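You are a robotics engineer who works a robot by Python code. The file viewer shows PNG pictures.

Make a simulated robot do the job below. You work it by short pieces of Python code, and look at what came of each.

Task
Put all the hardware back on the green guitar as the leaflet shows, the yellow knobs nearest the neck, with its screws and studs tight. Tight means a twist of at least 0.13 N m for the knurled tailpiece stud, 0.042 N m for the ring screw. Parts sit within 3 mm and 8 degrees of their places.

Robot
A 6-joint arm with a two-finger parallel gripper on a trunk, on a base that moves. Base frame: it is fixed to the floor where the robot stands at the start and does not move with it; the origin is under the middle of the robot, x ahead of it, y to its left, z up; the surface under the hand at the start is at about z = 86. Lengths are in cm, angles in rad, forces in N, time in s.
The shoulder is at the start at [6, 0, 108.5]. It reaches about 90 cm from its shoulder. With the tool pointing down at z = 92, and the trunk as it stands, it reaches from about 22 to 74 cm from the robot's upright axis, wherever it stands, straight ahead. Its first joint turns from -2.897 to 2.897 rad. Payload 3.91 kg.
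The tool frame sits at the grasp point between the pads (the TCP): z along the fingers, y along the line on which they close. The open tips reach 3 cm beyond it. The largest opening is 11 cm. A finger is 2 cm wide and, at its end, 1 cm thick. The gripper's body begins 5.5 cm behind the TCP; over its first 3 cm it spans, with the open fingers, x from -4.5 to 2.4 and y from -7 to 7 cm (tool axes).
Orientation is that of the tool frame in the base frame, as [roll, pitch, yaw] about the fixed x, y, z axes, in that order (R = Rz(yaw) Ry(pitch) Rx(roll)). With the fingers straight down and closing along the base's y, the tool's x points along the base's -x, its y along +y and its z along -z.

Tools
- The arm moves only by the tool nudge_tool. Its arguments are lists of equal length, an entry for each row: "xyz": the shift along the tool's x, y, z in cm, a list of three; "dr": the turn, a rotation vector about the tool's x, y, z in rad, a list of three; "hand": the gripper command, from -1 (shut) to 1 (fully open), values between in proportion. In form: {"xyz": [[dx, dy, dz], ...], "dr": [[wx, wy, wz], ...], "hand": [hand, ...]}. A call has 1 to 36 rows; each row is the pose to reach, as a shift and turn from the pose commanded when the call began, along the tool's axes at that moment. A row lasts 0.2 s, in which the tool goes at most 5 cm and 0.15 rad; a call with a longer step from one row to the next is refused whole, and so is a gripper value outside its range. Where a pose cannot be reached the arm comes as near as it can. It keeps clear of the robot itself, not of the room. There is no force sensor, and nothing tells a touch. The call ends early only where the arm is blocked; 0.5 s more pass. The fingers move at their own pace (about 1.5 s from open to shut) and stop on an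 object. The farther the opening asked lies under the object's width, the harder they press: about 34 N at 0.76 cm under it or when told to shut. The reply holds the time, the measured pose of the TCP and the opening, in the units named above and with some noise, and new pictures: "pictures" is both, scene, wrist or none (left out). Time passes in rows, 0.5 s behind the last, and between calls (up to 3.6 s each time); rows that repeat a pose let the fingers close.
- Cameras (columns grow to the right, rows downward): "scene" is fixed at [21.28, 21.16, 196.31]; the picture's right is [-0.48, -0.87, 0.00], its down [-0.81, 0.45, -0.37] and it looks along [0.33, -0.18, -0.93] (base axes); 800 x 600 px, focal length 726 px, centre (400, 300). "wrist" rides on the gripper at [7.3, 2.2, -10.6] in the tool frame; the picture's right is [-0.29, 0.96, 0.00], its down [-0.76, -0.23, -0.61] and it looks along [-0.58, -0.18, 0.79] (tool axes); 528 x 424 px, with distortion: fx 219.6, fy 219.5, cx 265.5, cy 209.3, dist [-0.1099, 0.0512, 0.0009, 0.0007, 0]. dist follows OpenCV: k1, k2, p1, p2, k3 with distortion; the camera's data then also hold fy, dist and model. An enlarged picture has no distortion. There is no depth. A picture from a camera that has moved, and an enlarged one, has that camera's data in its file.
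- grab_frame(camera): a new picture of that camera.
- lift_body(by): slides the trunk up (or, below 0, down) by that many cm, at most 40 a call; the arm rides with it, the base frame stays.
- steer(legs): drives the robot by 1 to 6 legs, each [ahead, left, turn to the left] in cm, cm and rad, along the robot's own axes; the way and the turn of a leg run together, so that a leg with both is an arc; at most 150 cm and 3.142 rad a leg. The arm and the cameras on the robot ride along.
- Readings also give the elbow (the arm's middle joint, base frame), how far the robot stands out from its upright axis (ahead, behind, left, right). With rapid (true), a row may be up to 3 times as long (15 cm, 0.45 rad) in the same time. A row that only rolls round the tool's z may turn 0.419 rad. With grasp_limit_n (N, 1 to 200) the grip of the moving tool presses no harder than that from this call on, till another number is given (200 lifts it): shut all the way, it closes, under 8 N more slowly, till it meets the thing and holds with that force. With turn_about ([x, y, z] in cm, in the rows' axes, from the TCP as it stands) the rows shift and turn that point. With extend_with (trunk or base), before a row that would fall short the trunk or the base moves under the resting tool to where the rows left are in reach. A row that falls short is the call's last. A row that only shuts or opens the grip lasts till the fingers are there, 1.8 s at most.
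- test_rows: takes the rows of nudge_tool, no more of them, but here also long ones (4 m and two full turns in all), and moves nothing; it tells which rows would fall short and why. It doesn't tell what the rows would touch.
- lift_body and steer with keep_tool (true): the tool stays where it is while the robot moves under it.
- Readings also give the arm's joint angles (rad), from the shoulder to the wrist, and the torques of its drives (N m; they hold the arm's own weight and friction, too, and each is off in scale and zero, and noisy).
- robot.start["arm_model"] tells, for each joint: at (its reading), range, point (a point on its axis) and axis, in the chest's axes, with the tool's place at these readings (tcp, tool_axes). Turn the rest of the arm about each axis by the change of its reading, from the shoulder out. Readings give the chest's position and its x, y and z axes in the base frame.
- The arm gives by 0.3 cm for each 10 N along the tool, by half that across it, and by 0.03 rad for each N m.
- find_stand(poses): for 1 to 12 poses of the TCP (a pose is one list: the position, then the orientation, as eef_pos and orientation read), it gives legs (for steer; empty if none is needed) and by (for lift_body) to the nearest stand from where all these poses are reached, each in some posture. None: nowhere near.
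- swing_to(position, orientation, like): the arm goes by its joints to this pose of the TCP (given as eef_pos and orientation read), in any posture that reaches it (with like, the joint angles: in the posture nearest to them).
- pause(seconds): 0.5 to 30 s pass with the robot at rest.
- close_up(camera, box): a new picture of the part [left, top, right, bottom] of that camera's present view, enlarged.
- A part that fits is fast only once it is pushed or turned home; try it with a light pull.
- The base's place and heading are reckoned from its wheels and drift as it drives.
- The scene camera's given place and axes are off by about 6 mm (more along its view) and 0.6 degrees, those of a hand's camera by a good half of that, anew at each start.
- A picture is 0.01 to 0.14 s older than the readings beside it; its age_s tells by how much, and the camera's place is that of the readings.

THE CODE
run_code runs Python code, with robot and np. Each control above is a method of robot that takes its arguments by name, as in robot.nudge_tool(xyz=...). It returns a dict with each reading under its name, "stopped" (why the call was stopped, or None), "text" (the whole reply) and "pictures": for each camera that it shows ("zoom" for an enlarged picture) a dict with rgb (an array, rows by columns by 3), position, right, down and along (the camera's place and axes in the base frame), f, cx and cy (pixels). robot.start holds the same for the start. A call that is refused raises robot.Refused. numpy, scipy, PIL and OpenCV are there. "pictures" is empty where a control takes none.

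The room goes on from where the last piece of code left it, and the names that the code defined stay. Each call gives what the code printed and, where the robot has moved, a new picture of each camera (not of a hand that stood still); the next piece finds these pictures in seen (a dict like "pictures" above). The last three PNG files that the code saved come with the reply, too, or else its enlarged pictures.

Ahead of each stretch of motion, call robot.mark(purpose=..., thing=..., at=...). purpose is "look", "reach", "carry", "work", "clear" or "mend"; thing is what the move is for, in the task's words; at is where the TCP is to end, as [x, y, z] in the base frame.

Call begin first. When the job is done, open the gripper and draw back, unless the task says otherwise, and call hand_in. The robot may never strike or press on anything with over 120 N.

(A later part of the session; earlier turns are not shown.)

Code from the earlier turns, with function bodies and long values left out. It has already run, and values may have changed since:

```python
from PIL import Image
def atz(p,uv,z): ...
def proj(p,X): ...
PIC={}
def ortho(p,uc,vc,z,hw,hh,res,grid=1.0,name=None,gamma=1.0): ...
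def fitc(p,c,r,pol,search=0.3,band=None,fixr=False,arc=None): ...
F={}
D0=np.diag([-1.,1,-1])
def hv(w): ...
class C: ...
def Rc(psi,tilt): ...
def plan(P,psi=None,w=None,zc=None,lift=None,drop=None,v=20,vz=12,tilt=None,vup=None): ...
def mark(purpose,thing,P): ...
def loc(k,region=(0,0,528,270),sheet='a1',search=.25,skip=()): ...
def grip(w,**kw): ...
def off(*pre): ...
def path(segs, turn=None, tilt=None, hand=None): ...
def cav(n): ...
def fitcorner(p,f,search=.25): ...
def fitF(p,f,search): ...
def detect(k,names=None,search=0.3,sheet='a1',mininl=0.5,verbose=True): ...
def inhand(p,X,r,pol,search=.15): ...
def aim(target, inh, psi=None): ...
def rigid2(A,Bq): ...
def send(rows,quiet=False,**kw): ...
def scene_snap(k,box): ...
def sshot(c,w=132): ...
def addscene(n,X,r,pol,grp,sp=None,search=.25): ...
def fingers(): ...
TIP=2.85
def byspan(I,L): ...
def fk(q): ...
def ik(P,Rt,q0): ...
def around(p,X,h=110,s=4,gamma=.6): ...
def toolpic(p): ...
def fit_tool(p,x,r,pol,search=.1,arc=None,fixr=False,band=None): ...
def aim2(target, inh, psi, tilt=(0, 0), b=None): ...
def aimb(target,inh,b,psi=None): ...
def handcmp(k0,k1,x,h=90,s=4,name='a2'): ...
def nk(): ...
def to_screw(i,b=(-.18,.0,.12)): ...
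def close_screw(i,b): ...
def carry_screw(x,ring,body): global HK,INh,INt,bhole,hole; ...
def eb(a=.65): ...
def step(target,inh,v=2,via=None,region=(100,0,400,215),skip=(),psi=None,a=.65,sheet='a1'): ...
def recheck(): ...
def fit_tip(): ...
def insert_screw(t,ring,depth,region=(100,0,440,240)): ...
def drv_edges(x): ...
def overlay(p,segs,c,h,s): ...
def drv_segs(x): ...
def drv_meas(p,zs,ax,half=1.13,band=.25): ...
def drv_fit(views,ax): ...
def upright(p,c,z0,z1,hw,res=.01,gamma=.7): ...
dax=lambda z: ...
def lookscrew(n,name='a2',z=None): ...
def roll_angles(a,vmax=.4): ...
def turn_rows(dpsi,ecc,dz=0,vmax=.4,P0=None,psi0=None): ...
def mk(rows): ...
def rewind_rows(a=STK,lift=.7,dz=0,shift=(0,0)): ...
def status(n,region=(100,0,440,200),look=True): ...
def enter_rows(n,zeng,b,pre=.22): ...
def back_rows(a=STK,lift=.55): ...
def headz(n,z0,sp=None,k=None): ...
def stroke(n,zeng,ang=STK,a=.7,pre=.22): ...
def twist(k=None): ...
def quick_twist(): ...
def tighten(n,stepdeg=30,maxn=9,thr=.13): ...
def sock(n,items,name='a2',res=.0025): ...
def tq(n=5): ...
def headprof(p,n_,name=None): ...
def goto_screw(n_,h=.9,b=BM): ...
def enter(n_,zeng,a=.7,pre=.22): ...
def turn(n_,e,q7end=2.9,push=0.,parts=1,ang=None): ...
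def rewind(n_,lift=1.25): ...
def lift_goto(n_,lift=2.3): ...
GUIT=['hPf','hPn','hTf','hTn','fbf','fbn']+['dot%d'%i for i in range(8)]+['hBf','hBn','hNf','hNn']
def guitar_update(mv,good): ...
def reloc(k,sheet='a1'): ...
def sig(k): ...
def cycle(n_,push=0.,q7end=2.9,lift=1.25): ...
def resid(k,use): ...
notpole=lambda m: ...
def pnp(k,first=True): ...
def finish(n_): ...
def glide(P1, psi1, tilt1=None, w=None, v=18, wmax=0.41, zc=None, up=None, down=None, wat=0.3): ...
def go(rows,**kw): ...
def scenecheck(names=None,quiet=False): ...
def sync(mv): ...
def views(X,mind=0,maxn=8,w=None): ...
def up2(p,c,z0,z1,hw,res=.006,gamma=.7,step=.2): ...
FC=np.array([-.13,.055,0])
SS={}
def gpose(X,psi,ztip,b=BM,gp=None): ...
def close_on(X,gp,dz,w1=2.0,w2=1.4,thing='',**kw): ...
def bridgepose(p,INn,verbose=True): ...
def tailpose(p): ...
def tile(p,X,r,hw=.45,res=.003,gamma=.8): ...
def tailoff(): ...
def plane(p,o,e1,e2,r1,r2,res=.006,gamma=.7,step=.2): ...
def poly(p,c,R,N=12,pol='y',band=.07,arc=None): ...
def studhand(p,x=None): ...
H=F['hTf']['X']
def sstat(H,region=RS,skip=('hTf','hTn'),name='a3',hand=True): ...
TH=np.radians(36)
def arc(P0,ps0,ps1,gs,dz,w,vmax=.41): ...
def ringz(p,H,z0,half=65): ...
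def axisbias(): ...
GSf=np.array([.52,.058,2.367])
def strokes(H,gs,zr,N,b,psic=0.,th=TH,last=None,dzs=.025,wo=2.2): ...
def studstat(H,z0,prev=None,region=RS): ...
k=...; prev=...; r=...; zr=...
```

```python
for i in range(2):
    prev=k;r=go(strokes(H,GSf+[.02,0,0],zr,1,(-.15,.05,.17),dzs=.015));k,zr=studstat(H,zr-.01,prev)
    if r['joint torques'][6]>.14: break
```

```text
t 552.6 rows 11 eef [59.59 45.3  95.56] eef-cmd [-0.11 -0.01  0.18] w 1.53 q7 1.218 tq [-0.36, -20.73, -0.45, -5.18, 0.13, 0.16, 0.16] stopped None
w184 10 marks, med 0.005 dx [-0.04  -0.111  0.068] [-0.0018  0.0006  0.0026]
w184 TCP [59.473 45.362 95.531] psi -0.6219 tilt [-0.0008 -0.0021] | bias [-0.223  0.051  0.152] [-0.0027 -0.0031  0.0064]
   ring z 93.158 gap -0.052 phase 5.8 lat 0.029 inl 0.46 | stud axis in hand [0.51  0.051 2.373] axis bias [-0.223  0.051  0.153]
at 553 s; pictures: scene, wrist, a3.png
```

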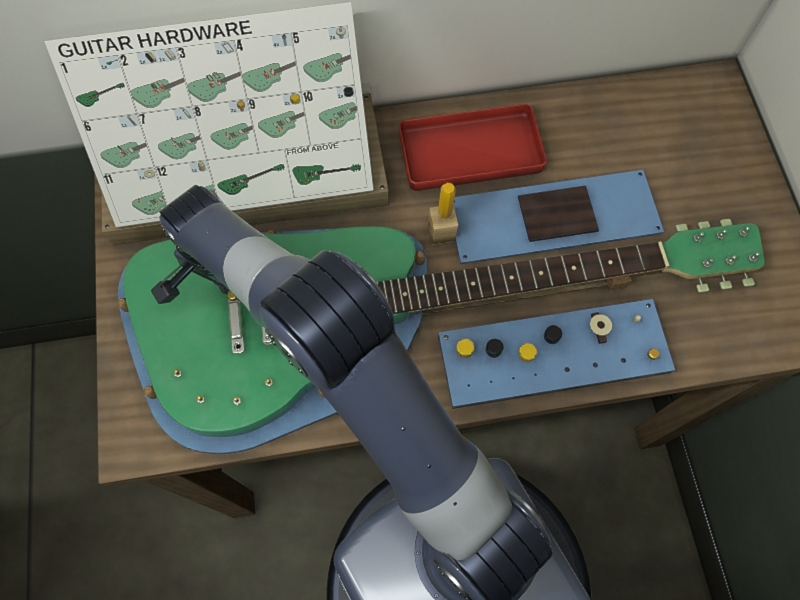

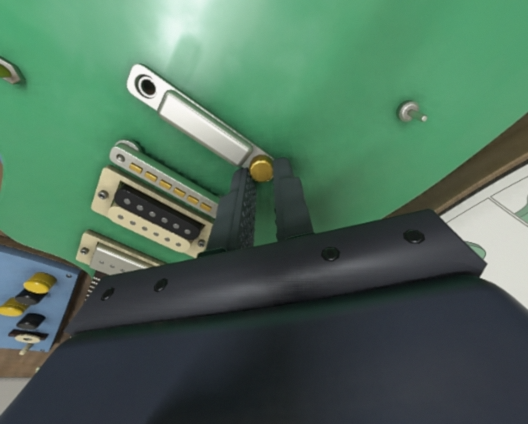

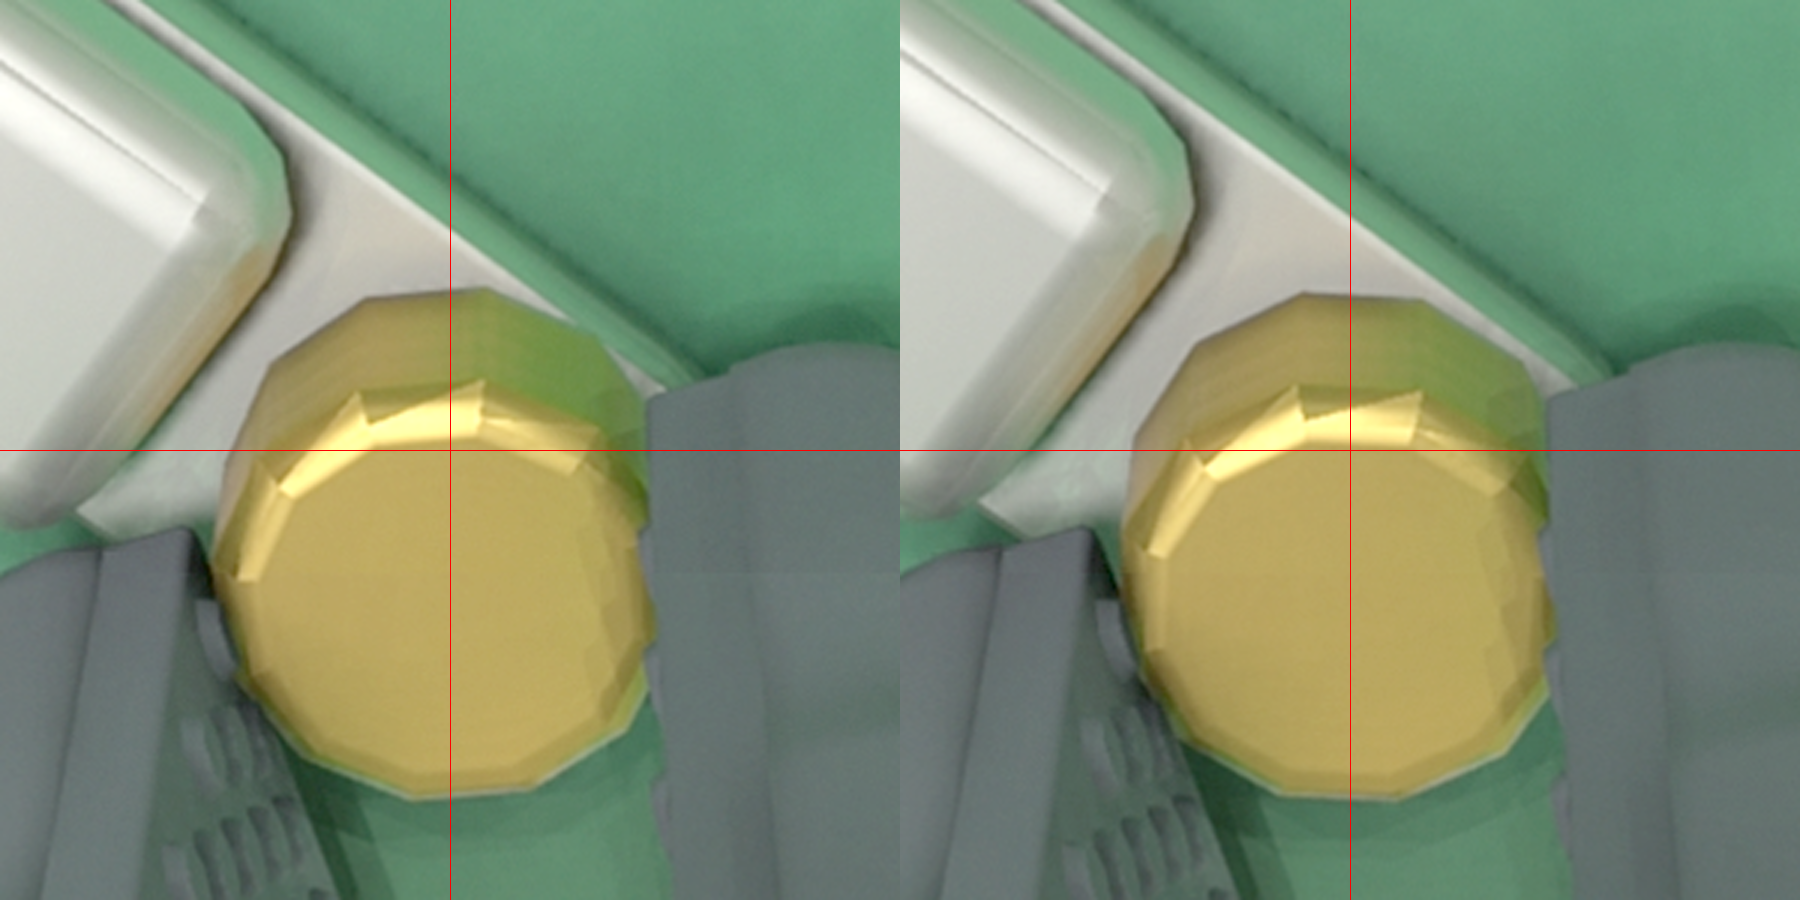

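```python
prev=k;r=go(strokes(H,GSf,zr+.02,1,(-.17,.05,.17),th=np.radians(30),last=np.radians(20),dzs=.01));k,zr2=studstat(H,zr,prev)
for i in range(2):
    if r['joint torques'][6]>.26: break
    prev=k;r=go(arc(C.P,C.psi,C.psi-np.radians(20),GSf,-.003,0,vmax=.2));k,zr2=studstat(H,zr,prev)
```

```text
t 555.6 rows 11 eef [59.72 45.67 95.44] eef-cmd [-0.08 -0.07  0.07] w 1.53 q7 0.419 tq [-0.71, -20.93, -0.36, -5.78, 0.41, 0.15, 0.23] stopped None
w185 13 marks, med 0.005 dx [ 0.043 -0.271 -0.082] [-0.0019  0.0002  0.0099]
w185 TCP [59.677 45.769 95.538] psi 0.1901 tilt [-0.0008  0.0015] | bias [-0.124  0.033  0.167] [-0.0028  0.0005  0.0156]
   ring z 93.210 gap 0.000 phase 19.6 lat 0.032 inl 0.49 | stud axis in hand [0.583 0.043 2.329] axis bias [-0.125  0.033  0.167]
t 556.3 rows 2 eef [59.66 45.5  95.55] eef-cmd [-0.13 -0.05  0.18] w 1.54 q7 0.768 tq [-0.6, -20.57, -0.56, -6.9, 0.56, -0.19, 0.23] stopped None
w186 17 marks, med 0.005 dx [-0.031 -0.18   0.02 ] [-0.0016  0.      0.0159]
w186 TCP [59.63  45.559 95.513] psi -0.1556 tilt [-0.0042  0.0031] | bias [-0.168  0.013  0.145] [-0.0062  0.0021  0.019 ]
   ring z 93.210 gap -0.000 phase 6.5 lat 0.024 inl 0.52 | stud axis in hand [0.547 0.065 2.304] axis bias [-0.169  0.014  0.145]
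t 557.1 rows 2 eef [59.47 45.46 95.49] eef-cmd [-0.27  0.09  0.13] w 1.52 q7 1.112 tq [-0.23, -20.33, -0.1, -7.04, 0.55, -0.35, 0.27] stopped None
w187 11 marks, med 0.006 dx [-0.083 -0.122 -0.014] [-0.0015  0.0005  0.0008]
w187 TCP [59.509 45.419 95.538] psi -0.5197 tilt [-0.0036  0.0054] | bias [-0.222  0.05   0.174] [-0.0056  0.0044  0.0039]
   ring z 93.181 gap -0.029 phase 7.7 lat 0.031 inl 0.59 | stud axis in hand [0.493 0.05  2.358] axis bias [-0.222  0.05   0.173]
at 557 s; pictures: scene, wrist, a3.png
```

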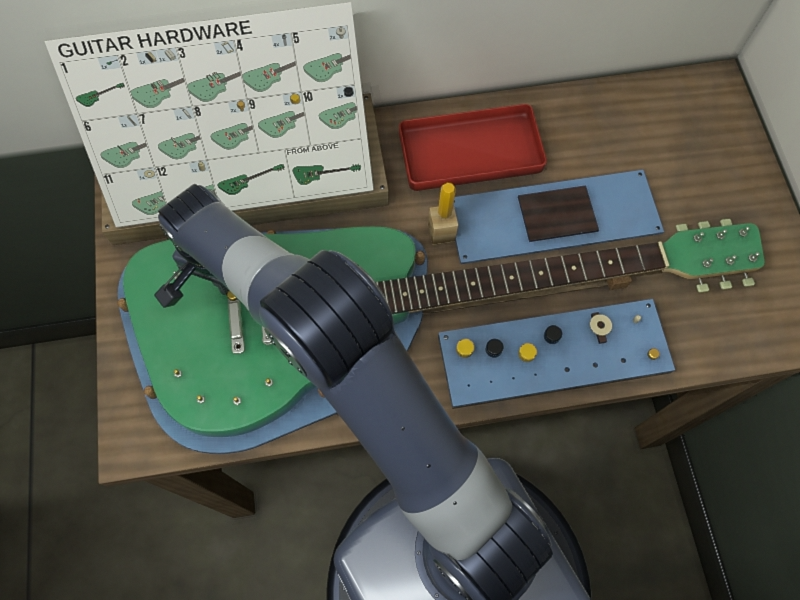

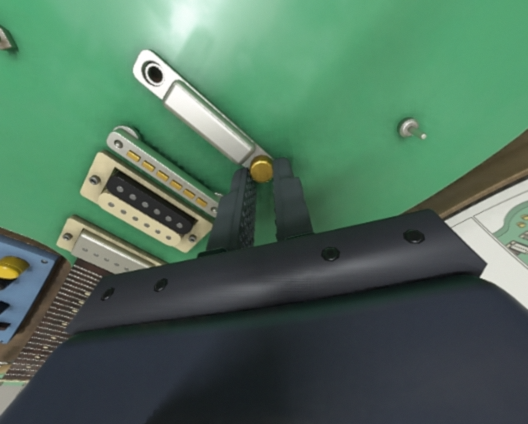

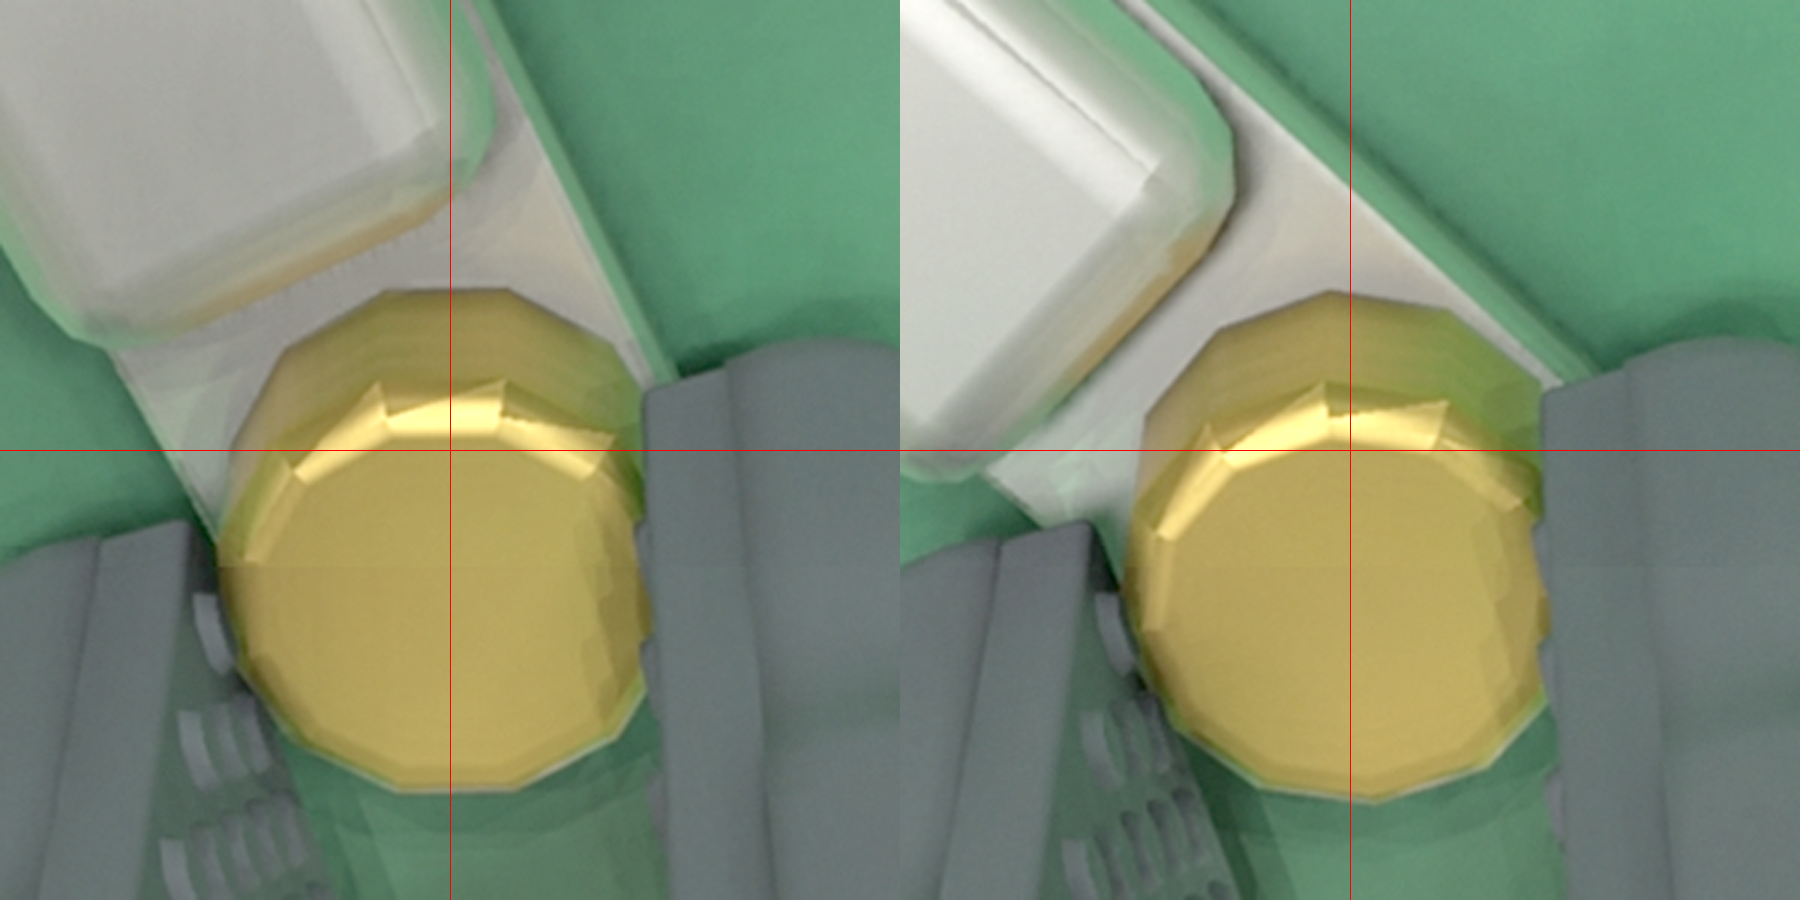

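```python
mark('clear','tailpiece stud',C.P+[0,0,2.5])
r=grip(2.6)
F['sh0']=dict(X=np.array([40.42,-12.385,88.284]),r=.422,pol='d',grp='nmat',on=True)
F['hTf']['on']=False
GSn=np.array([FC[0]-.62,.058,TIP]);psiS=np.radians(10)
X=np.array([40.431,-16.88,89.77])
Pg=gpose(X,psiS,89.2,b=(-.1,.13,.17),gp=GSn)
mark('reach','tailpiece stud',Pg)
rows=path([(np.r_[C.P[:2],98.],8,.5),(np.r_[Pg[:2],97.],23,3.5),(Pg,8,0)],turn=(psiS,1,1),tilt=np.array([.002,.002,0]))
r=go(rows)
k=nk();p=loc(k,region=(60,0,480,250))
print((C.Pt+C.Rt@GSn-X).round(3));print(poly(p,X-[0,0,.1],.83))
sp=sshot(np.array([55,45,92.5]));ortho(sp,55,44,92.42,5,6,.012,name='a3',gamma=.8);
ortho(p,43,-14,89.67,7,5,.012,name='a2',gamma=.7);
mv=scenecheck([m for m in GUIT if F[m]['on'] and 'sg' not in F[m]]+[a+str(i) for a in('yk','yc','nq') for i in range(6)])
```

```text
t 557.6 rows 1 eef [59.62 45.45 95.47] eef-cmd [-0.11  0.08  0.11] w 2.6 q7 1.122 tq [0.37, -19.93, -0.49, -5.93, -0.01, -0.04, -0.01] stopped None
t 563.2 rows 23 eef [ 39.76 -17.21  92.01] eef-cmd [-0.05 -0.01  0.13] w 2.6 q7 -1.133 tq [-0.16, -16.57, -0.47, -4.54, -0.09, 0.09, 0.07] stopped None
w188 4 marks, med 0.003 dx [-0.034  0.047  0.051] [0.0003 0.     0.0008]
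w188 TCP [ 39.732 -17.169  92.006] psi 0.1735 tilt [ 0.0012 -0.0008] | bias [-0.07   0.029  0.126] [-0.0008 -0.0028 -0.0011]
[ 0.032 -0.099 -0.614]
{'c': array([ 40.42741757, -16.88264619,  89.67      ]), 'apo': np.float64(0.8179574219727083), 'flat': -14.451107418340932, 'inl': 0.775}
hTn [50.91 45.67 92.22] moved [-0.011  0.009] r 0.546 inl 0.97
dot0 [55.11 19.56 92.63] moved [ 0.001 -0.001] r 0.301 inl 1.00
dot1 [55.12 16.93 92.63] moved [ 0.001 -0.   ] r 0.300 inl 1.00
dot2 [55.13 13.96 92.63] moved [ 0.003 -0.001] r 0.300 inl 1.00
dot3 [55.15  8.83 92.63] moved [ 0.003 -0.001] r 0.301 inl 1.00
dot4 [55.17  2.72 92.63] moved [ 0.007 -0.   ] r 0.298 inl 1.00
dot5 [55.19 -1.98 92.63] moved [0.008 0.   ] r 0.301 inl 1.00
dot6 [55.21 -7.25 92.63] moved [0.01  0.002] r 0.300 inl 1.00
dot7 [ 55.23 -13.17  92.63] moved [ 0.009 -0.001] r 0.301 inl 1.00
yk0 [52.6  37.66 93.16] moved [-0.008 -0.003] r 0.229 inl 1.00
yk1 [53.59 37.67 93.16] moved [-0.008 -0.002] r 0.229 inl 1.00
yk2 [54.59 37.67 93.16] moved [-0.008 -0.001] r 0.231 inl 1.00
yk3 [55.59 37.67 93.16] moved [-0.008 -0.001] r 0.230 inl 1.00
yk4 [56.59 37.68 93.16] moved [-0.005  0.002] r 0.232 inl 1.00
yk5 [57.59 37.68 93.16] moved [-0.006  0.001] r 0.231 inl 1.00
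yc0 [52.61 35.76 93.16] moved [-0.008  0.   ] r 0.237 inl 0.92
yc1 [53.6  35.77 93.16] moved [-0.003  0.001] r 0.236 inl 0.88
yc2 [54.6  35.77 93.16] moved [-0.009  0.003] r 0.237 inl 0.92
yc3 [55.6  35.77 93.16] moved [-0.008  0.003] r 0.235 inl 0.91
yc4 [56.59 35.78 93.16] moved [-0.003  0.003] r 0.235 inl 0.86
yc5 [57.59 35.78 93.16] moved [-0.005 -0.001] r 0.235 inl 0.91
nq0 [52.62 28.67 93.16] moved [-0.002 -0.   ] r 0.237 inl 0.82
nq1 [53.61 28.68 93.16] moved [-0.003  0.001] r 0.239 inl 0.84
nq2 [54.61 28.69 93.16] moved [-0.001  0.002] r 0.237 inl 0.84
nq3 [55.62 28.7  93.16] moved [-0.008  0.   ] r 0.237 inl 0.83
nq4 [56.61 28.7  93.16] moved [ 0. -0.] r 0.235 inl 0.79
nq5 [57.61 28.71 93.16] moved [-0.004  0.002] r 0.237 inl 0.80
at 563 s; pictures: scene, wrist, a1.png, a3.png, a2.png
```

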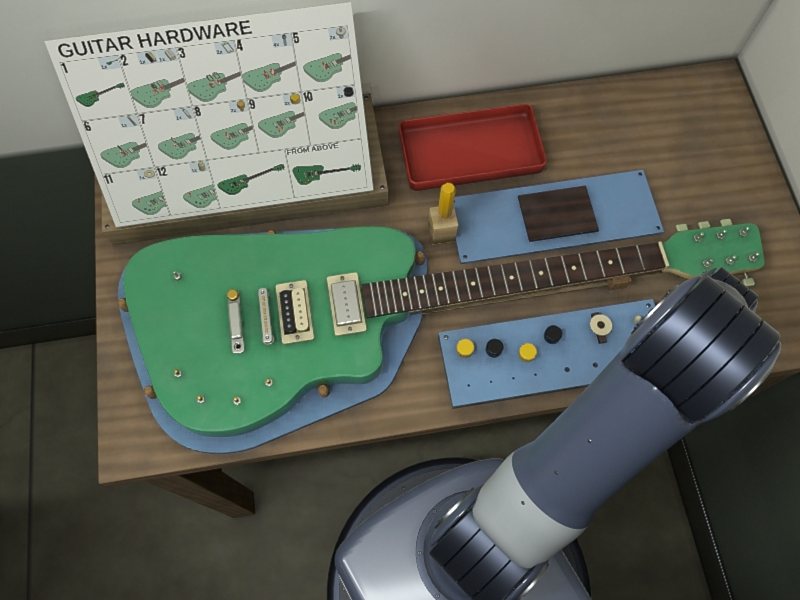

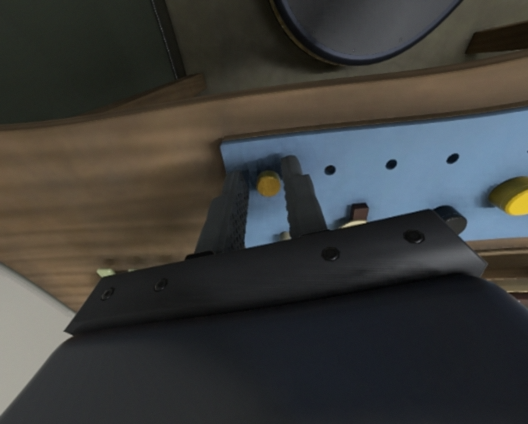

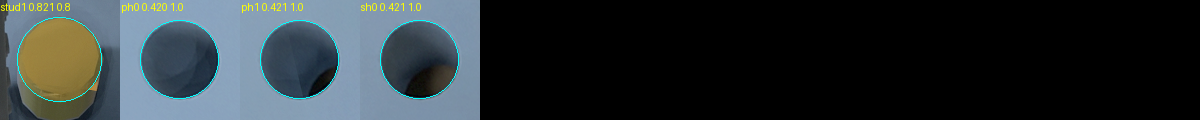

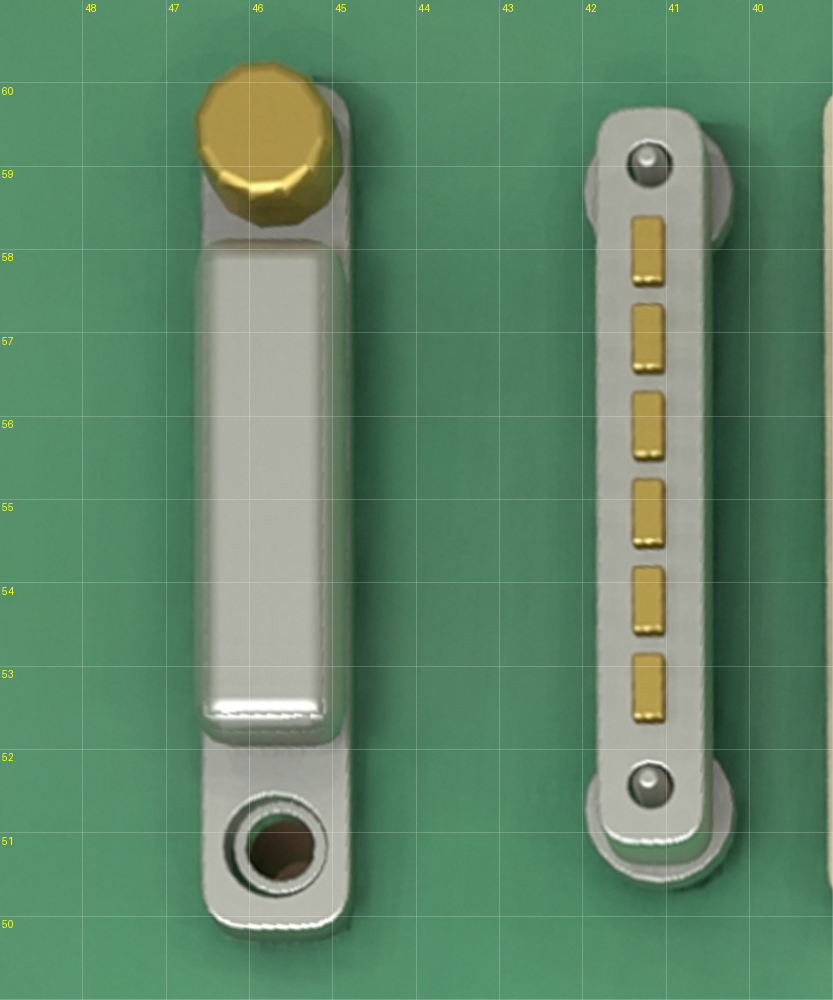

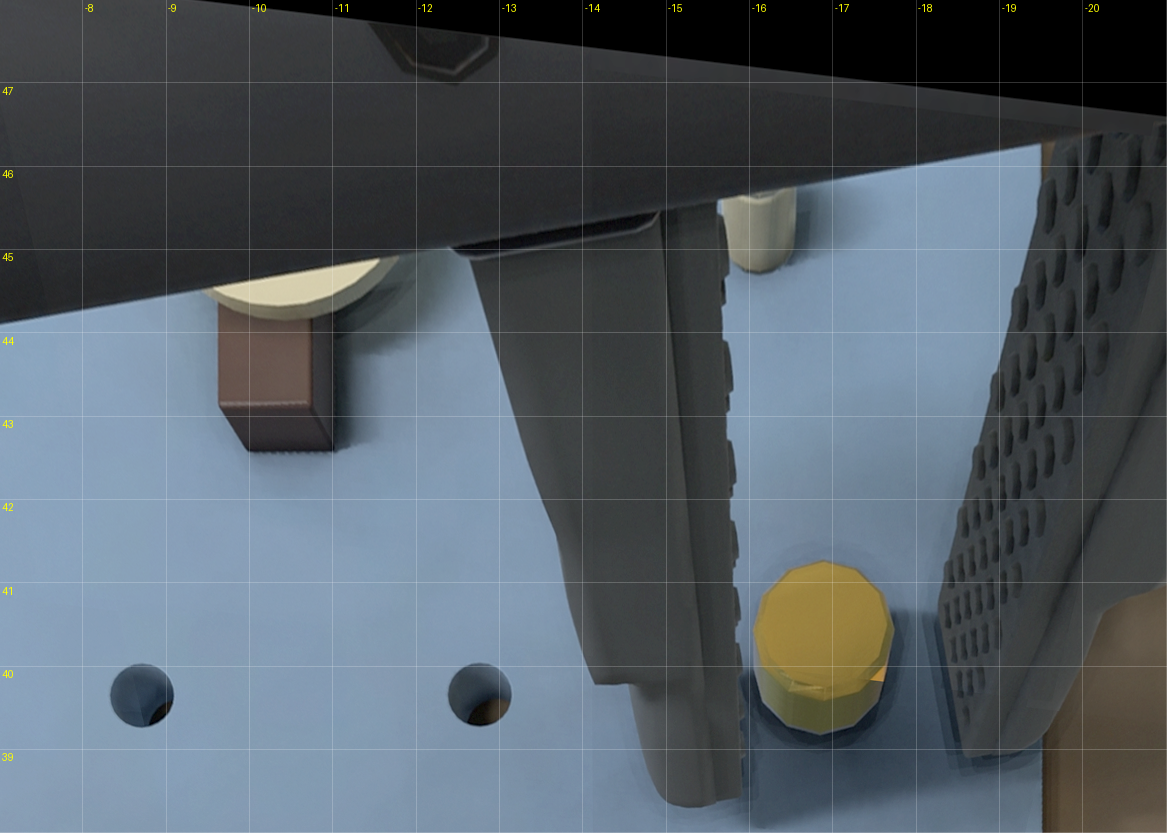

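```python
r=close_on(X,GSn,-.58,2.5,2.1,thing='tailpiece stud')
F['stud1']['on']=False
kg=nk();p=loc(kg,region=(60,0,480,250),sheet=None)
print((C.Pt+C.Rt@GSn-X).round(3))
INH=C.Rt.T@(X-[0,0,.1]-C.Pt);print(INH)
INH,q=studhand(p)
Image.fromarray(tile(toolpic(p),D0@INH,[.83],hw=2,res=.005,gamma=.7)).save('a2.png')
if 1.45<r['grip_width']<1.65:
    H=F['hTn']['X']+[-.008,.003,0];psi0=np.radians(36)
    P1=np.r_[H[:2],97.45]-Rc(psi0,[0,0,0])@INH*[1,1,0]-np.array([-.16,.07,.15])
    rows=path([(C.P+[0,0,2.2],6,.3),(np.r_[C.P[:2],99.4],12,2.5),(np.r_[P1[:2],99.4],23,.5),(P1,6,0)],turn=(psi0,2,2))
    mark('carry','tailpiece stud',P1)
    r=go(rows)
    k=nk();p=loc(k,region=(0,0,528,260),skip=('hTn',))
    c,q=studhand(p);print((C.Pt+C.Rt@INH-H).round(3))
    handcmp(kg,k,INH+[0,0,1.2],h=130,s=3,name='a3')
```

```text
t 564.4 rows 3 eef [ 39.82 -17.08  92.16] eef-cmd [0.05 0.02 0.25] w 1.53 q7 -1.129 tq [-0.24, -16.43, -0.53, -3.89, 0.01, 0.12, 0.05] stopped None
w189 3 marks, med 0.002 dx [-0.116 -0.     0.013] [0.0004 0.0005 0.0001]
w189 TCP [ 39.761 -16.963  92.039] psi 0.1734 tilt [ 0.0026 -0.0012] | bias [-0.009  0.136  0.125] [ 0.0006 -0.0032 -0.0011]
[ 0.062  0.111 -0.58 ]
[-0.67020078 -0.03985378  2.37012683]
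   head in hand [-0.723  0.024  2.37 ] apo 0.809 flat 6.4 inl 0.34
t 570.1 rows 24 eef [50.25 45.09 97.41] eef-cmd [-0.24 -0.07  0.11] w 1.53 q7 0.073 tq [0.51, -17.05, -0.57, -5.43, 0.06, -0.03, 0.01] stopped None
   pickups off by [-0.014 -0.03  -0.007 -0.014]
w190 19 marks, med 0.004 dx [-0.004  0.083  0.074] [-0.0022  0.0004 -0.0017]
w190 TCP [50.317 45.219 97.459] psi 0.6247 tilt [0.0037 0.0021] | bias [-0.172  0.059  0.159] [ 0.0017  0.0001 -0.0036]
   head in hand [-0.727  0.055  2.37 ] apo 0.822 flat 7.6 inl 0.41
[-0.015 -0.004  2.869]
at 570 s; pictures: scene, wrist, a2.png, a1.png, a3.png
```

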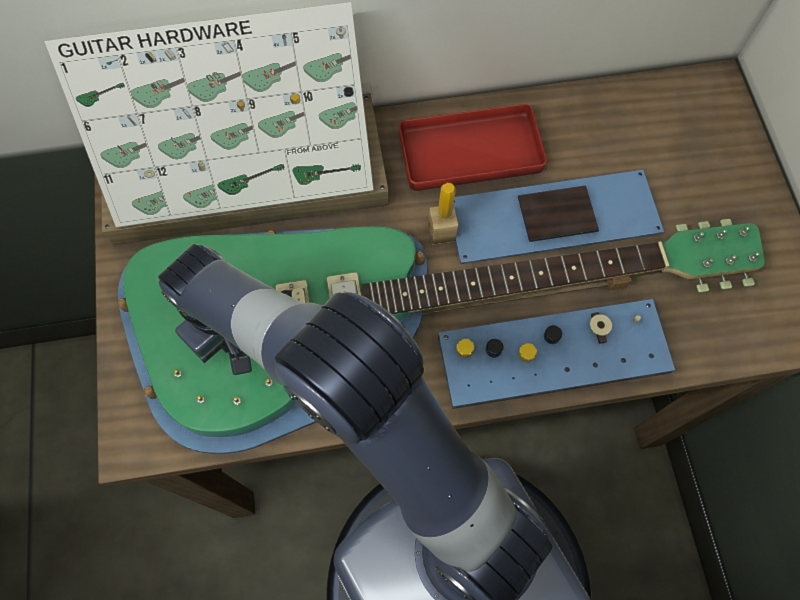

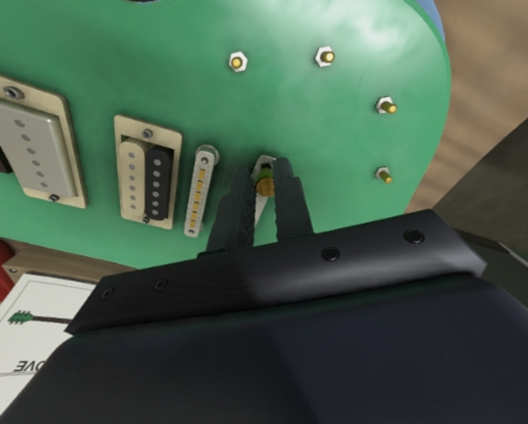

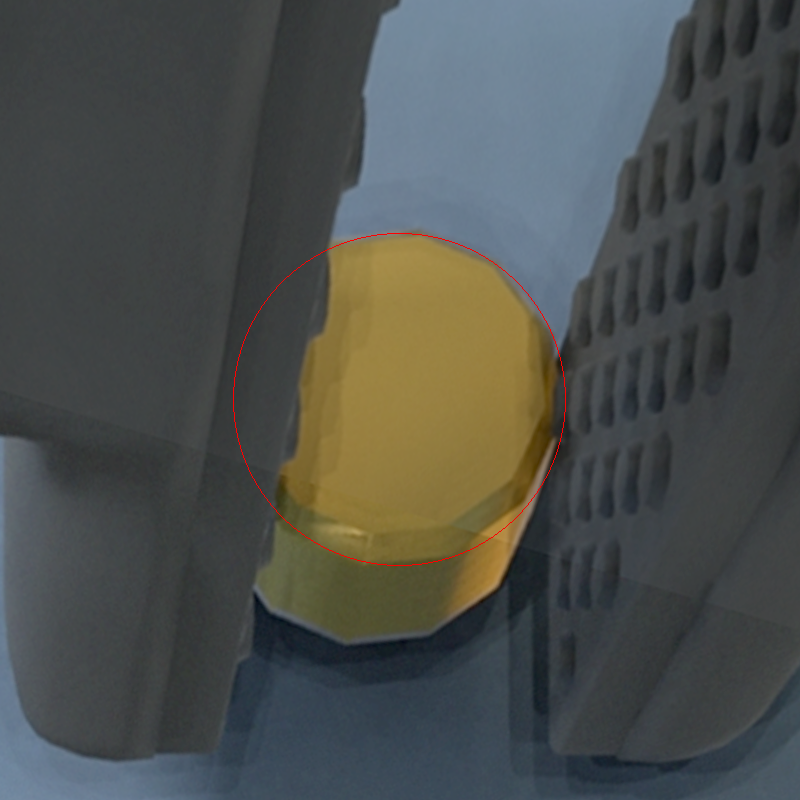

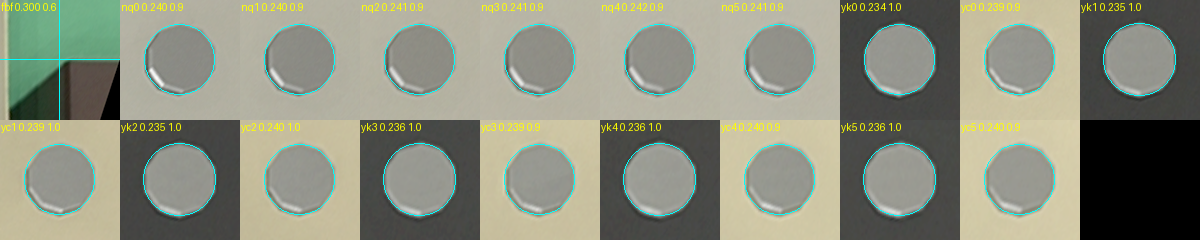

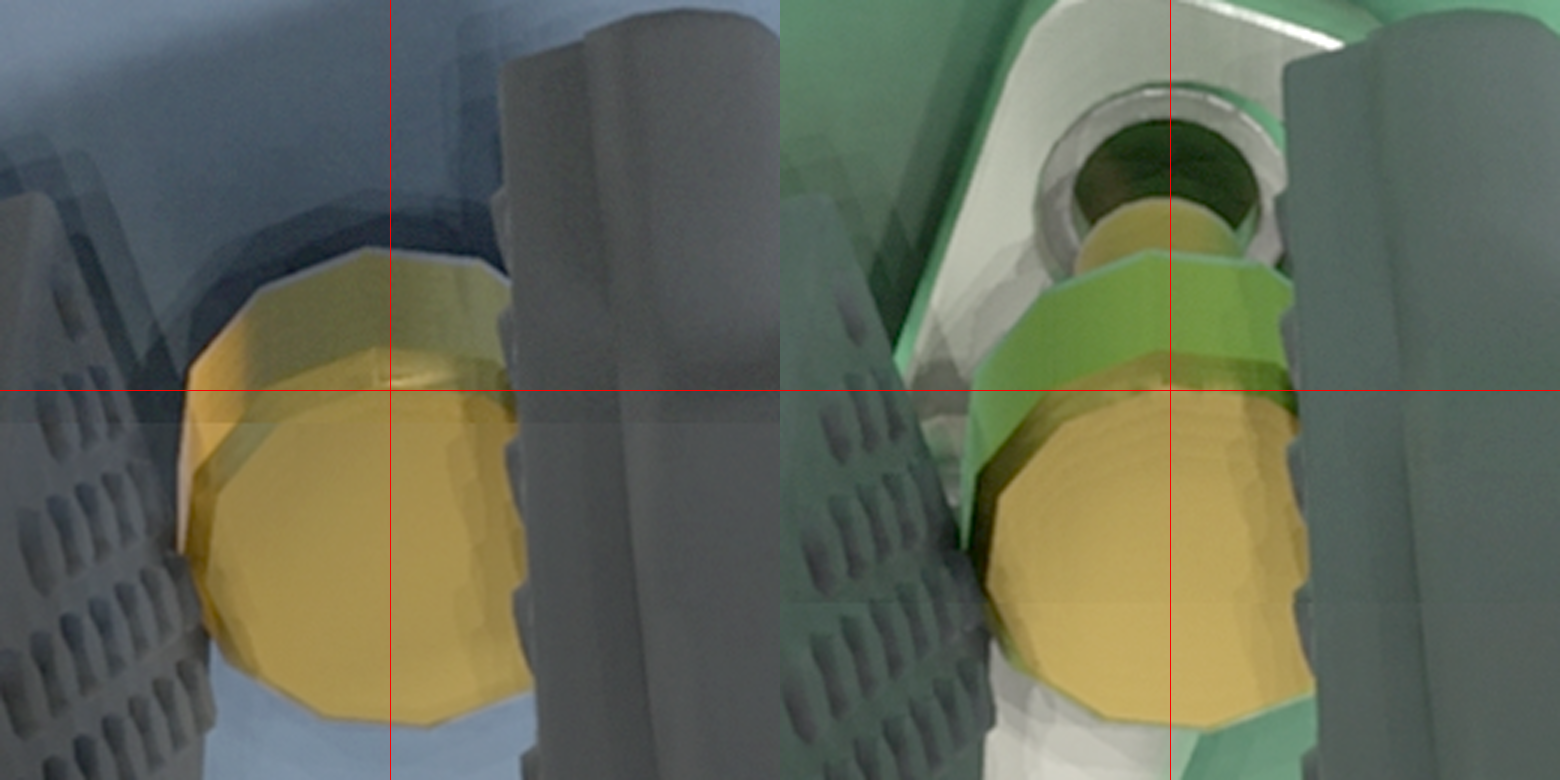

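```python
tp=toolpic(p);INH=c
Image.fromarray(np.hstack([tile(tp,D0@np.array([INH[0],INH[1],4.53]),[.375],hw=.8,res=.004,gamma=.7),tile(p,H,[.42,.555],hw=.8,res=.004,gamma=.7)])).save('a2.png')
q=fitc(p,H,.42,'d',0,arc=(120,300),band=.06,fixr=True);print(q,(q['c']-H).round(3))
x,q=fit_tool(p,[INH[0],INH[1],4.53],.375,'l',0,arc=(125,205),fixr=True,band=.08);print(x,q)
POT={};tl=[];tl2=[]
for m,X in(('pot0',(44.68,41.66,93.2)),('pot1',(42.65,46.57,93.2)),('pot2',(43.72,51.76,93.2)),('pot3',(48.2,54.9,93.2))):
    sp=sshot(np.array(X));SS[m]=sp
    X=atz(sp,proj(sp,np.array(X)),93.42)
    tl.append(tile(sp,X,[.15,.3],hw=.5,res=.0025));tl2.append(tile(p,X,[.15,.3],hw=.5,res=.0025));POT[m]=X
Image.fromarray(np.vstack([np.hstack(tl),np.hstack(tl2)])).save('a1.png');print(POT)
```

```text
{'c': array([50.91179636, 45.67817184, 92.22041585]), 'r': 0.42, 'inl': 1.0, 'con': 44.451158871158924} [0.012 0.005 0.   ]
[-0.72125629 -0.00932218  4.53      ] {'c': array([ 0.72125629, -0.00932218, -4.53      ]), 'r': 0.375, 'inl': 1.0, 'con': 48.6708715869299}
{'pot0': array([44.61430603, 41.62945913, 93.42      ]), 'pot1': array([42.58863293, 46.52899356, 93.42      ]), 'pot2': array([43.65635225, 51.70793117, 93.42      ]), 'pot3': array([48.12680321, 54.84123832, 93.42      ])}
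at 570 s; pictures: a2.png, a1.png
```

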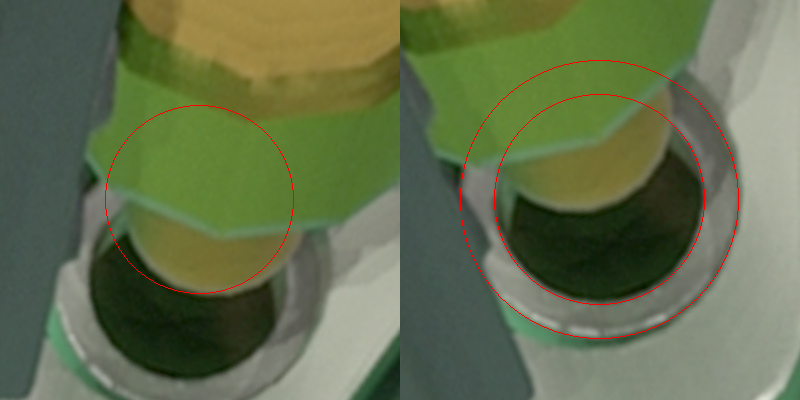

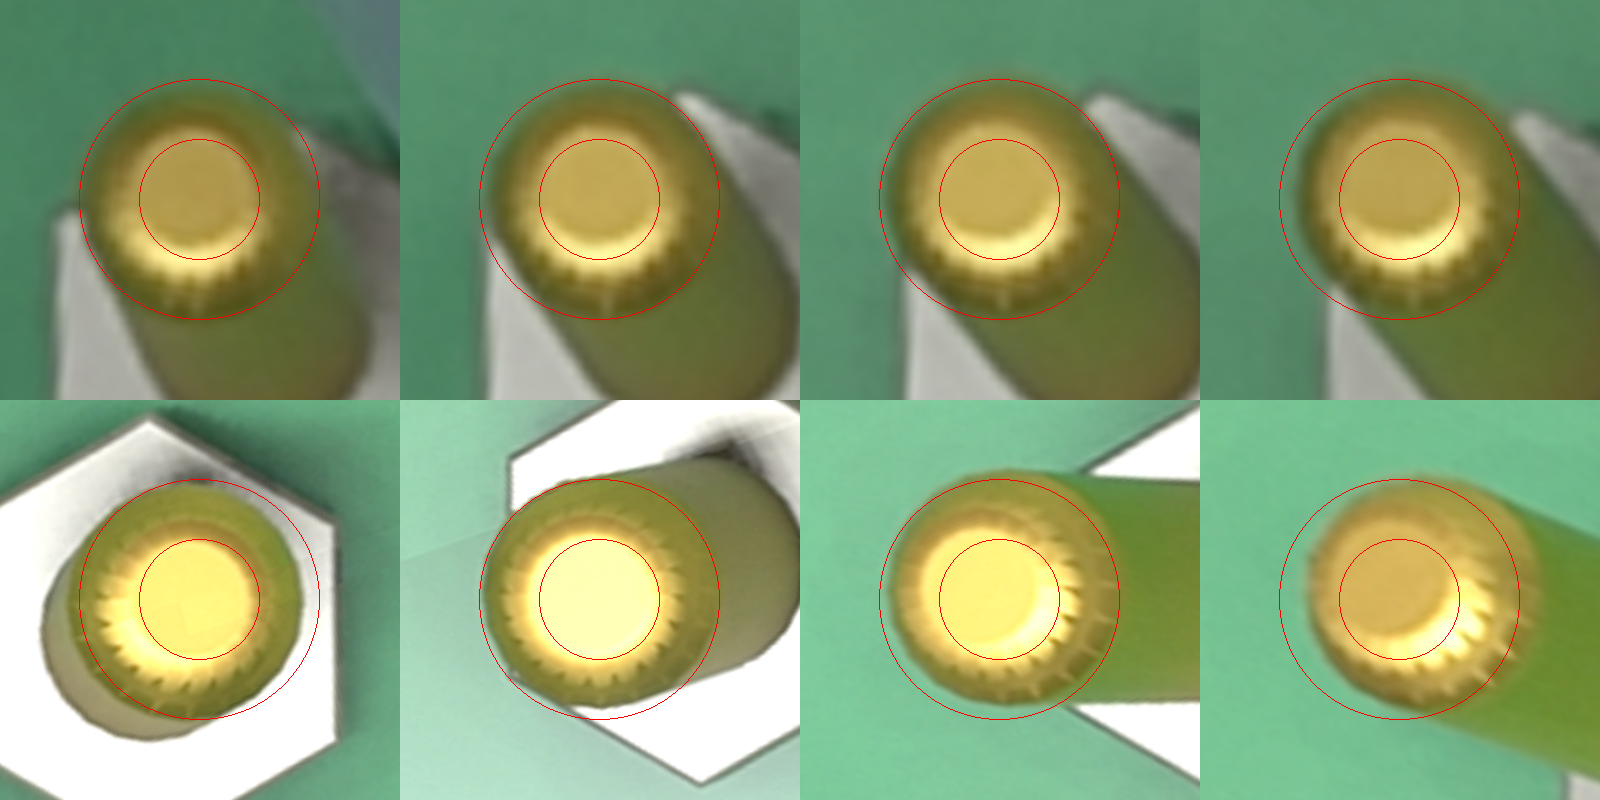

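```python
H=H+[.012,.005,0];INS=np.array([-.721,-.012,4.7]);print((C.Pt+C.Rt@INS-H).round(3))
RS=(0,0,528,240)
k,e=step(H+[0,0,.17],INS,v=3,region=RS,sheet=None,skip=('hTn',),a=.8)
if np.hypot(*e[:2])<.15:
    k,e=step(H+[0,0,-.5],INS,v=2,via=H+[0,0,.12],region=RS,sheet=None,skip=('hTn',),a=.8)
studhand(PIC[k]);handcmp(kg,k,INH+[0,0,1.2],h=130,s=3,name='a3')
```

```text
[-0.012 -0.03   0.539]
t 570.9 rows 3 eef [50.47 45.22 97.18] eef-cmd [-0.03  0.05  0.23] w 1.53 q7 0.073 tq [0.35, -16.61, -0.48, -5.22, -0.03, -0.04, 0.03] stopped None
w191 18 marks, med 0.005 dx [-0.002 -0.069  0.076] [-0.0013 -0.0003 -0.0004]
w191 TCP [50.369 45.146 97.163] psi 0.6258 tilt [0.003  0.0015] | bias [-0.124 -0.023  0.208] [ 0.001  -0.0005 -0.0026]
   off target [ 0.042 -0.105  0.073]
t 572.3 rows 5 eef [50.3  45.29 96.39] eef-cmd [-0.15  0.05  0.14] w 1.53 q7 0.075 tq [0.39, -16.47, -0.35, -5.46, 0.04, -0.16, -0.03] stopped None
w192 17 marks, med 0.006 dx [ 0.092 -0.117  0.037] [-0.0016 -0.0008  0.0005]
w192 TCP [50.362 45.299 96.47 ] psi 0.6253 tilt [0.0031 0.0033] | bias [-0.091  0.061  0.225] [ 0.0011  0.0013 -0.003 ]
   off target [0.026 0.048 0.049]
   head in hand [-0.72   0.065  2.37 ] apo 0.831 flat 7.8 inl 0.39
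at 572 s; pictures: scene, wrist, a3.png
```

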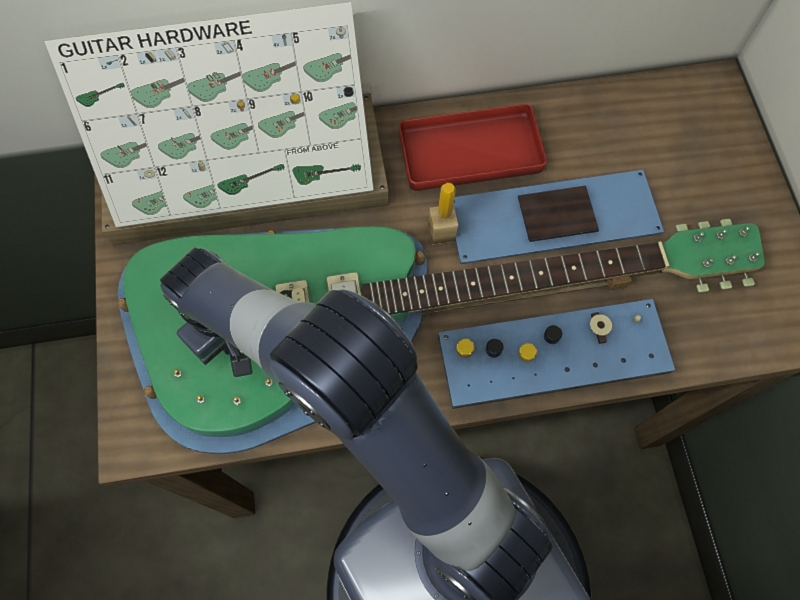

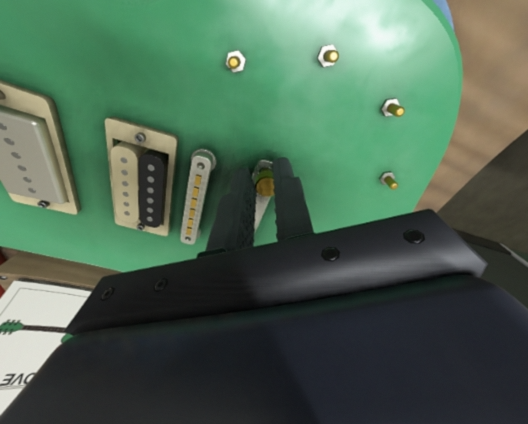

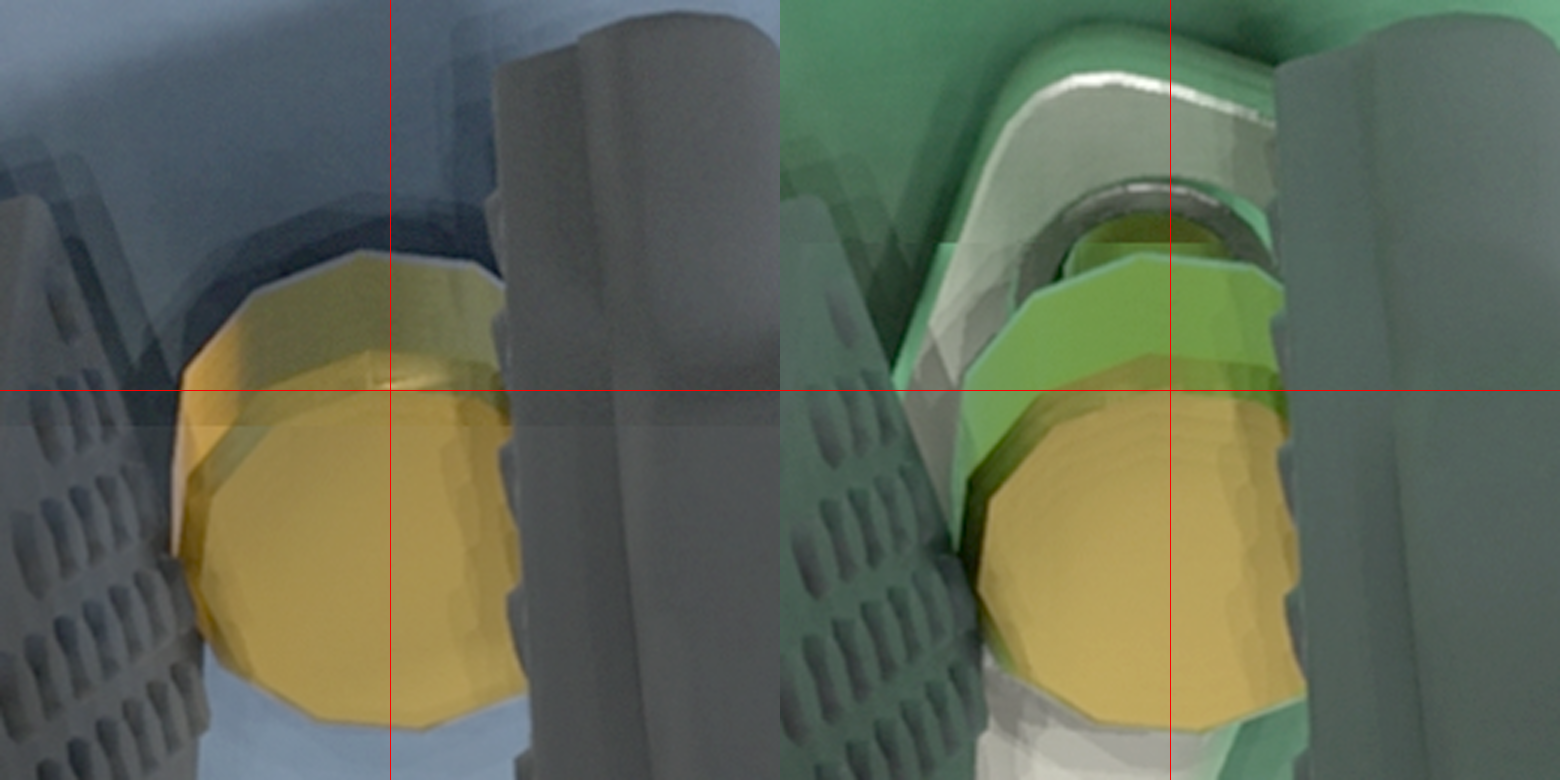

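```python
INH=np.array([-.722,.058,2.37])
g=aim(np.r_[H[:2],93.68-.3],INH);print(g['P']-C.P)
mark('work','tailpiece stud',g['P'])
rows=plan(g['P'],v=2)
rows+=arc(rows[-1][0],C.psi,-TH,INH,+.05,0)
r=go(rows)
F['hTn']['on']=False
k,zr=studstat(H,93.66,'w192',region=RS)
Image.fromarray(np.hstack([tile(PIC[k],np.r_[H[:2],zr],[.83],hw=2.2,res=.005,gamma=.7),tile(sshot(H),np.r_[H[:2],zr],[.83],hw=2.2,res=.005,gamma=.7)])).save('a2.png')
```

```text
[ 0.0063697  -0.09800138 -0.7201133 ]
t 574.6 rows 10 eef [50.39 45.98 96.14] eef-cmd [-0.06  0.02  0.56] w 1.53 q7 1.342 tq [0.97, -14.25, -0.53, -3.69, -0.17, -0.01, 0.07] stopped None
Traceback (most recent call last):
  File "code20", line 27, in loc
    detect(k,names,search=search,sheet=sheet);d,en=pnp(k)
                                                   ~~~^^^
  File "code121", line 14, in pnp
    for s in (20.,6.,2.): d=least_squares(lambda d:res(d,s=s),d,x_scale=sg).x
                            ~~~~~~~~~~~~~^^^^^^^^^^^^^^^^^^^^^^^^^^^^^^^^^^
  File "code121", line 14, in <lambda>
    for s in (20.,6.,2.): d=least_squares(lambda d:res(d,s=s),d,x_scale=sg).x
                                                   ~~~^^^^^^^
  File "code121", line 9, in res
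    X=X0.copy();X[gN,:2]+=d[6:8];X[gB,:2]+=d[8:10]
                ~^^^^^^^
IndexError: arrays used as indices must be of integer (or boolean) type
at 575 s; pictures: scene, wrist, 4760_zoom.png, 4761_zoom.png, 4762_zoom.png
```

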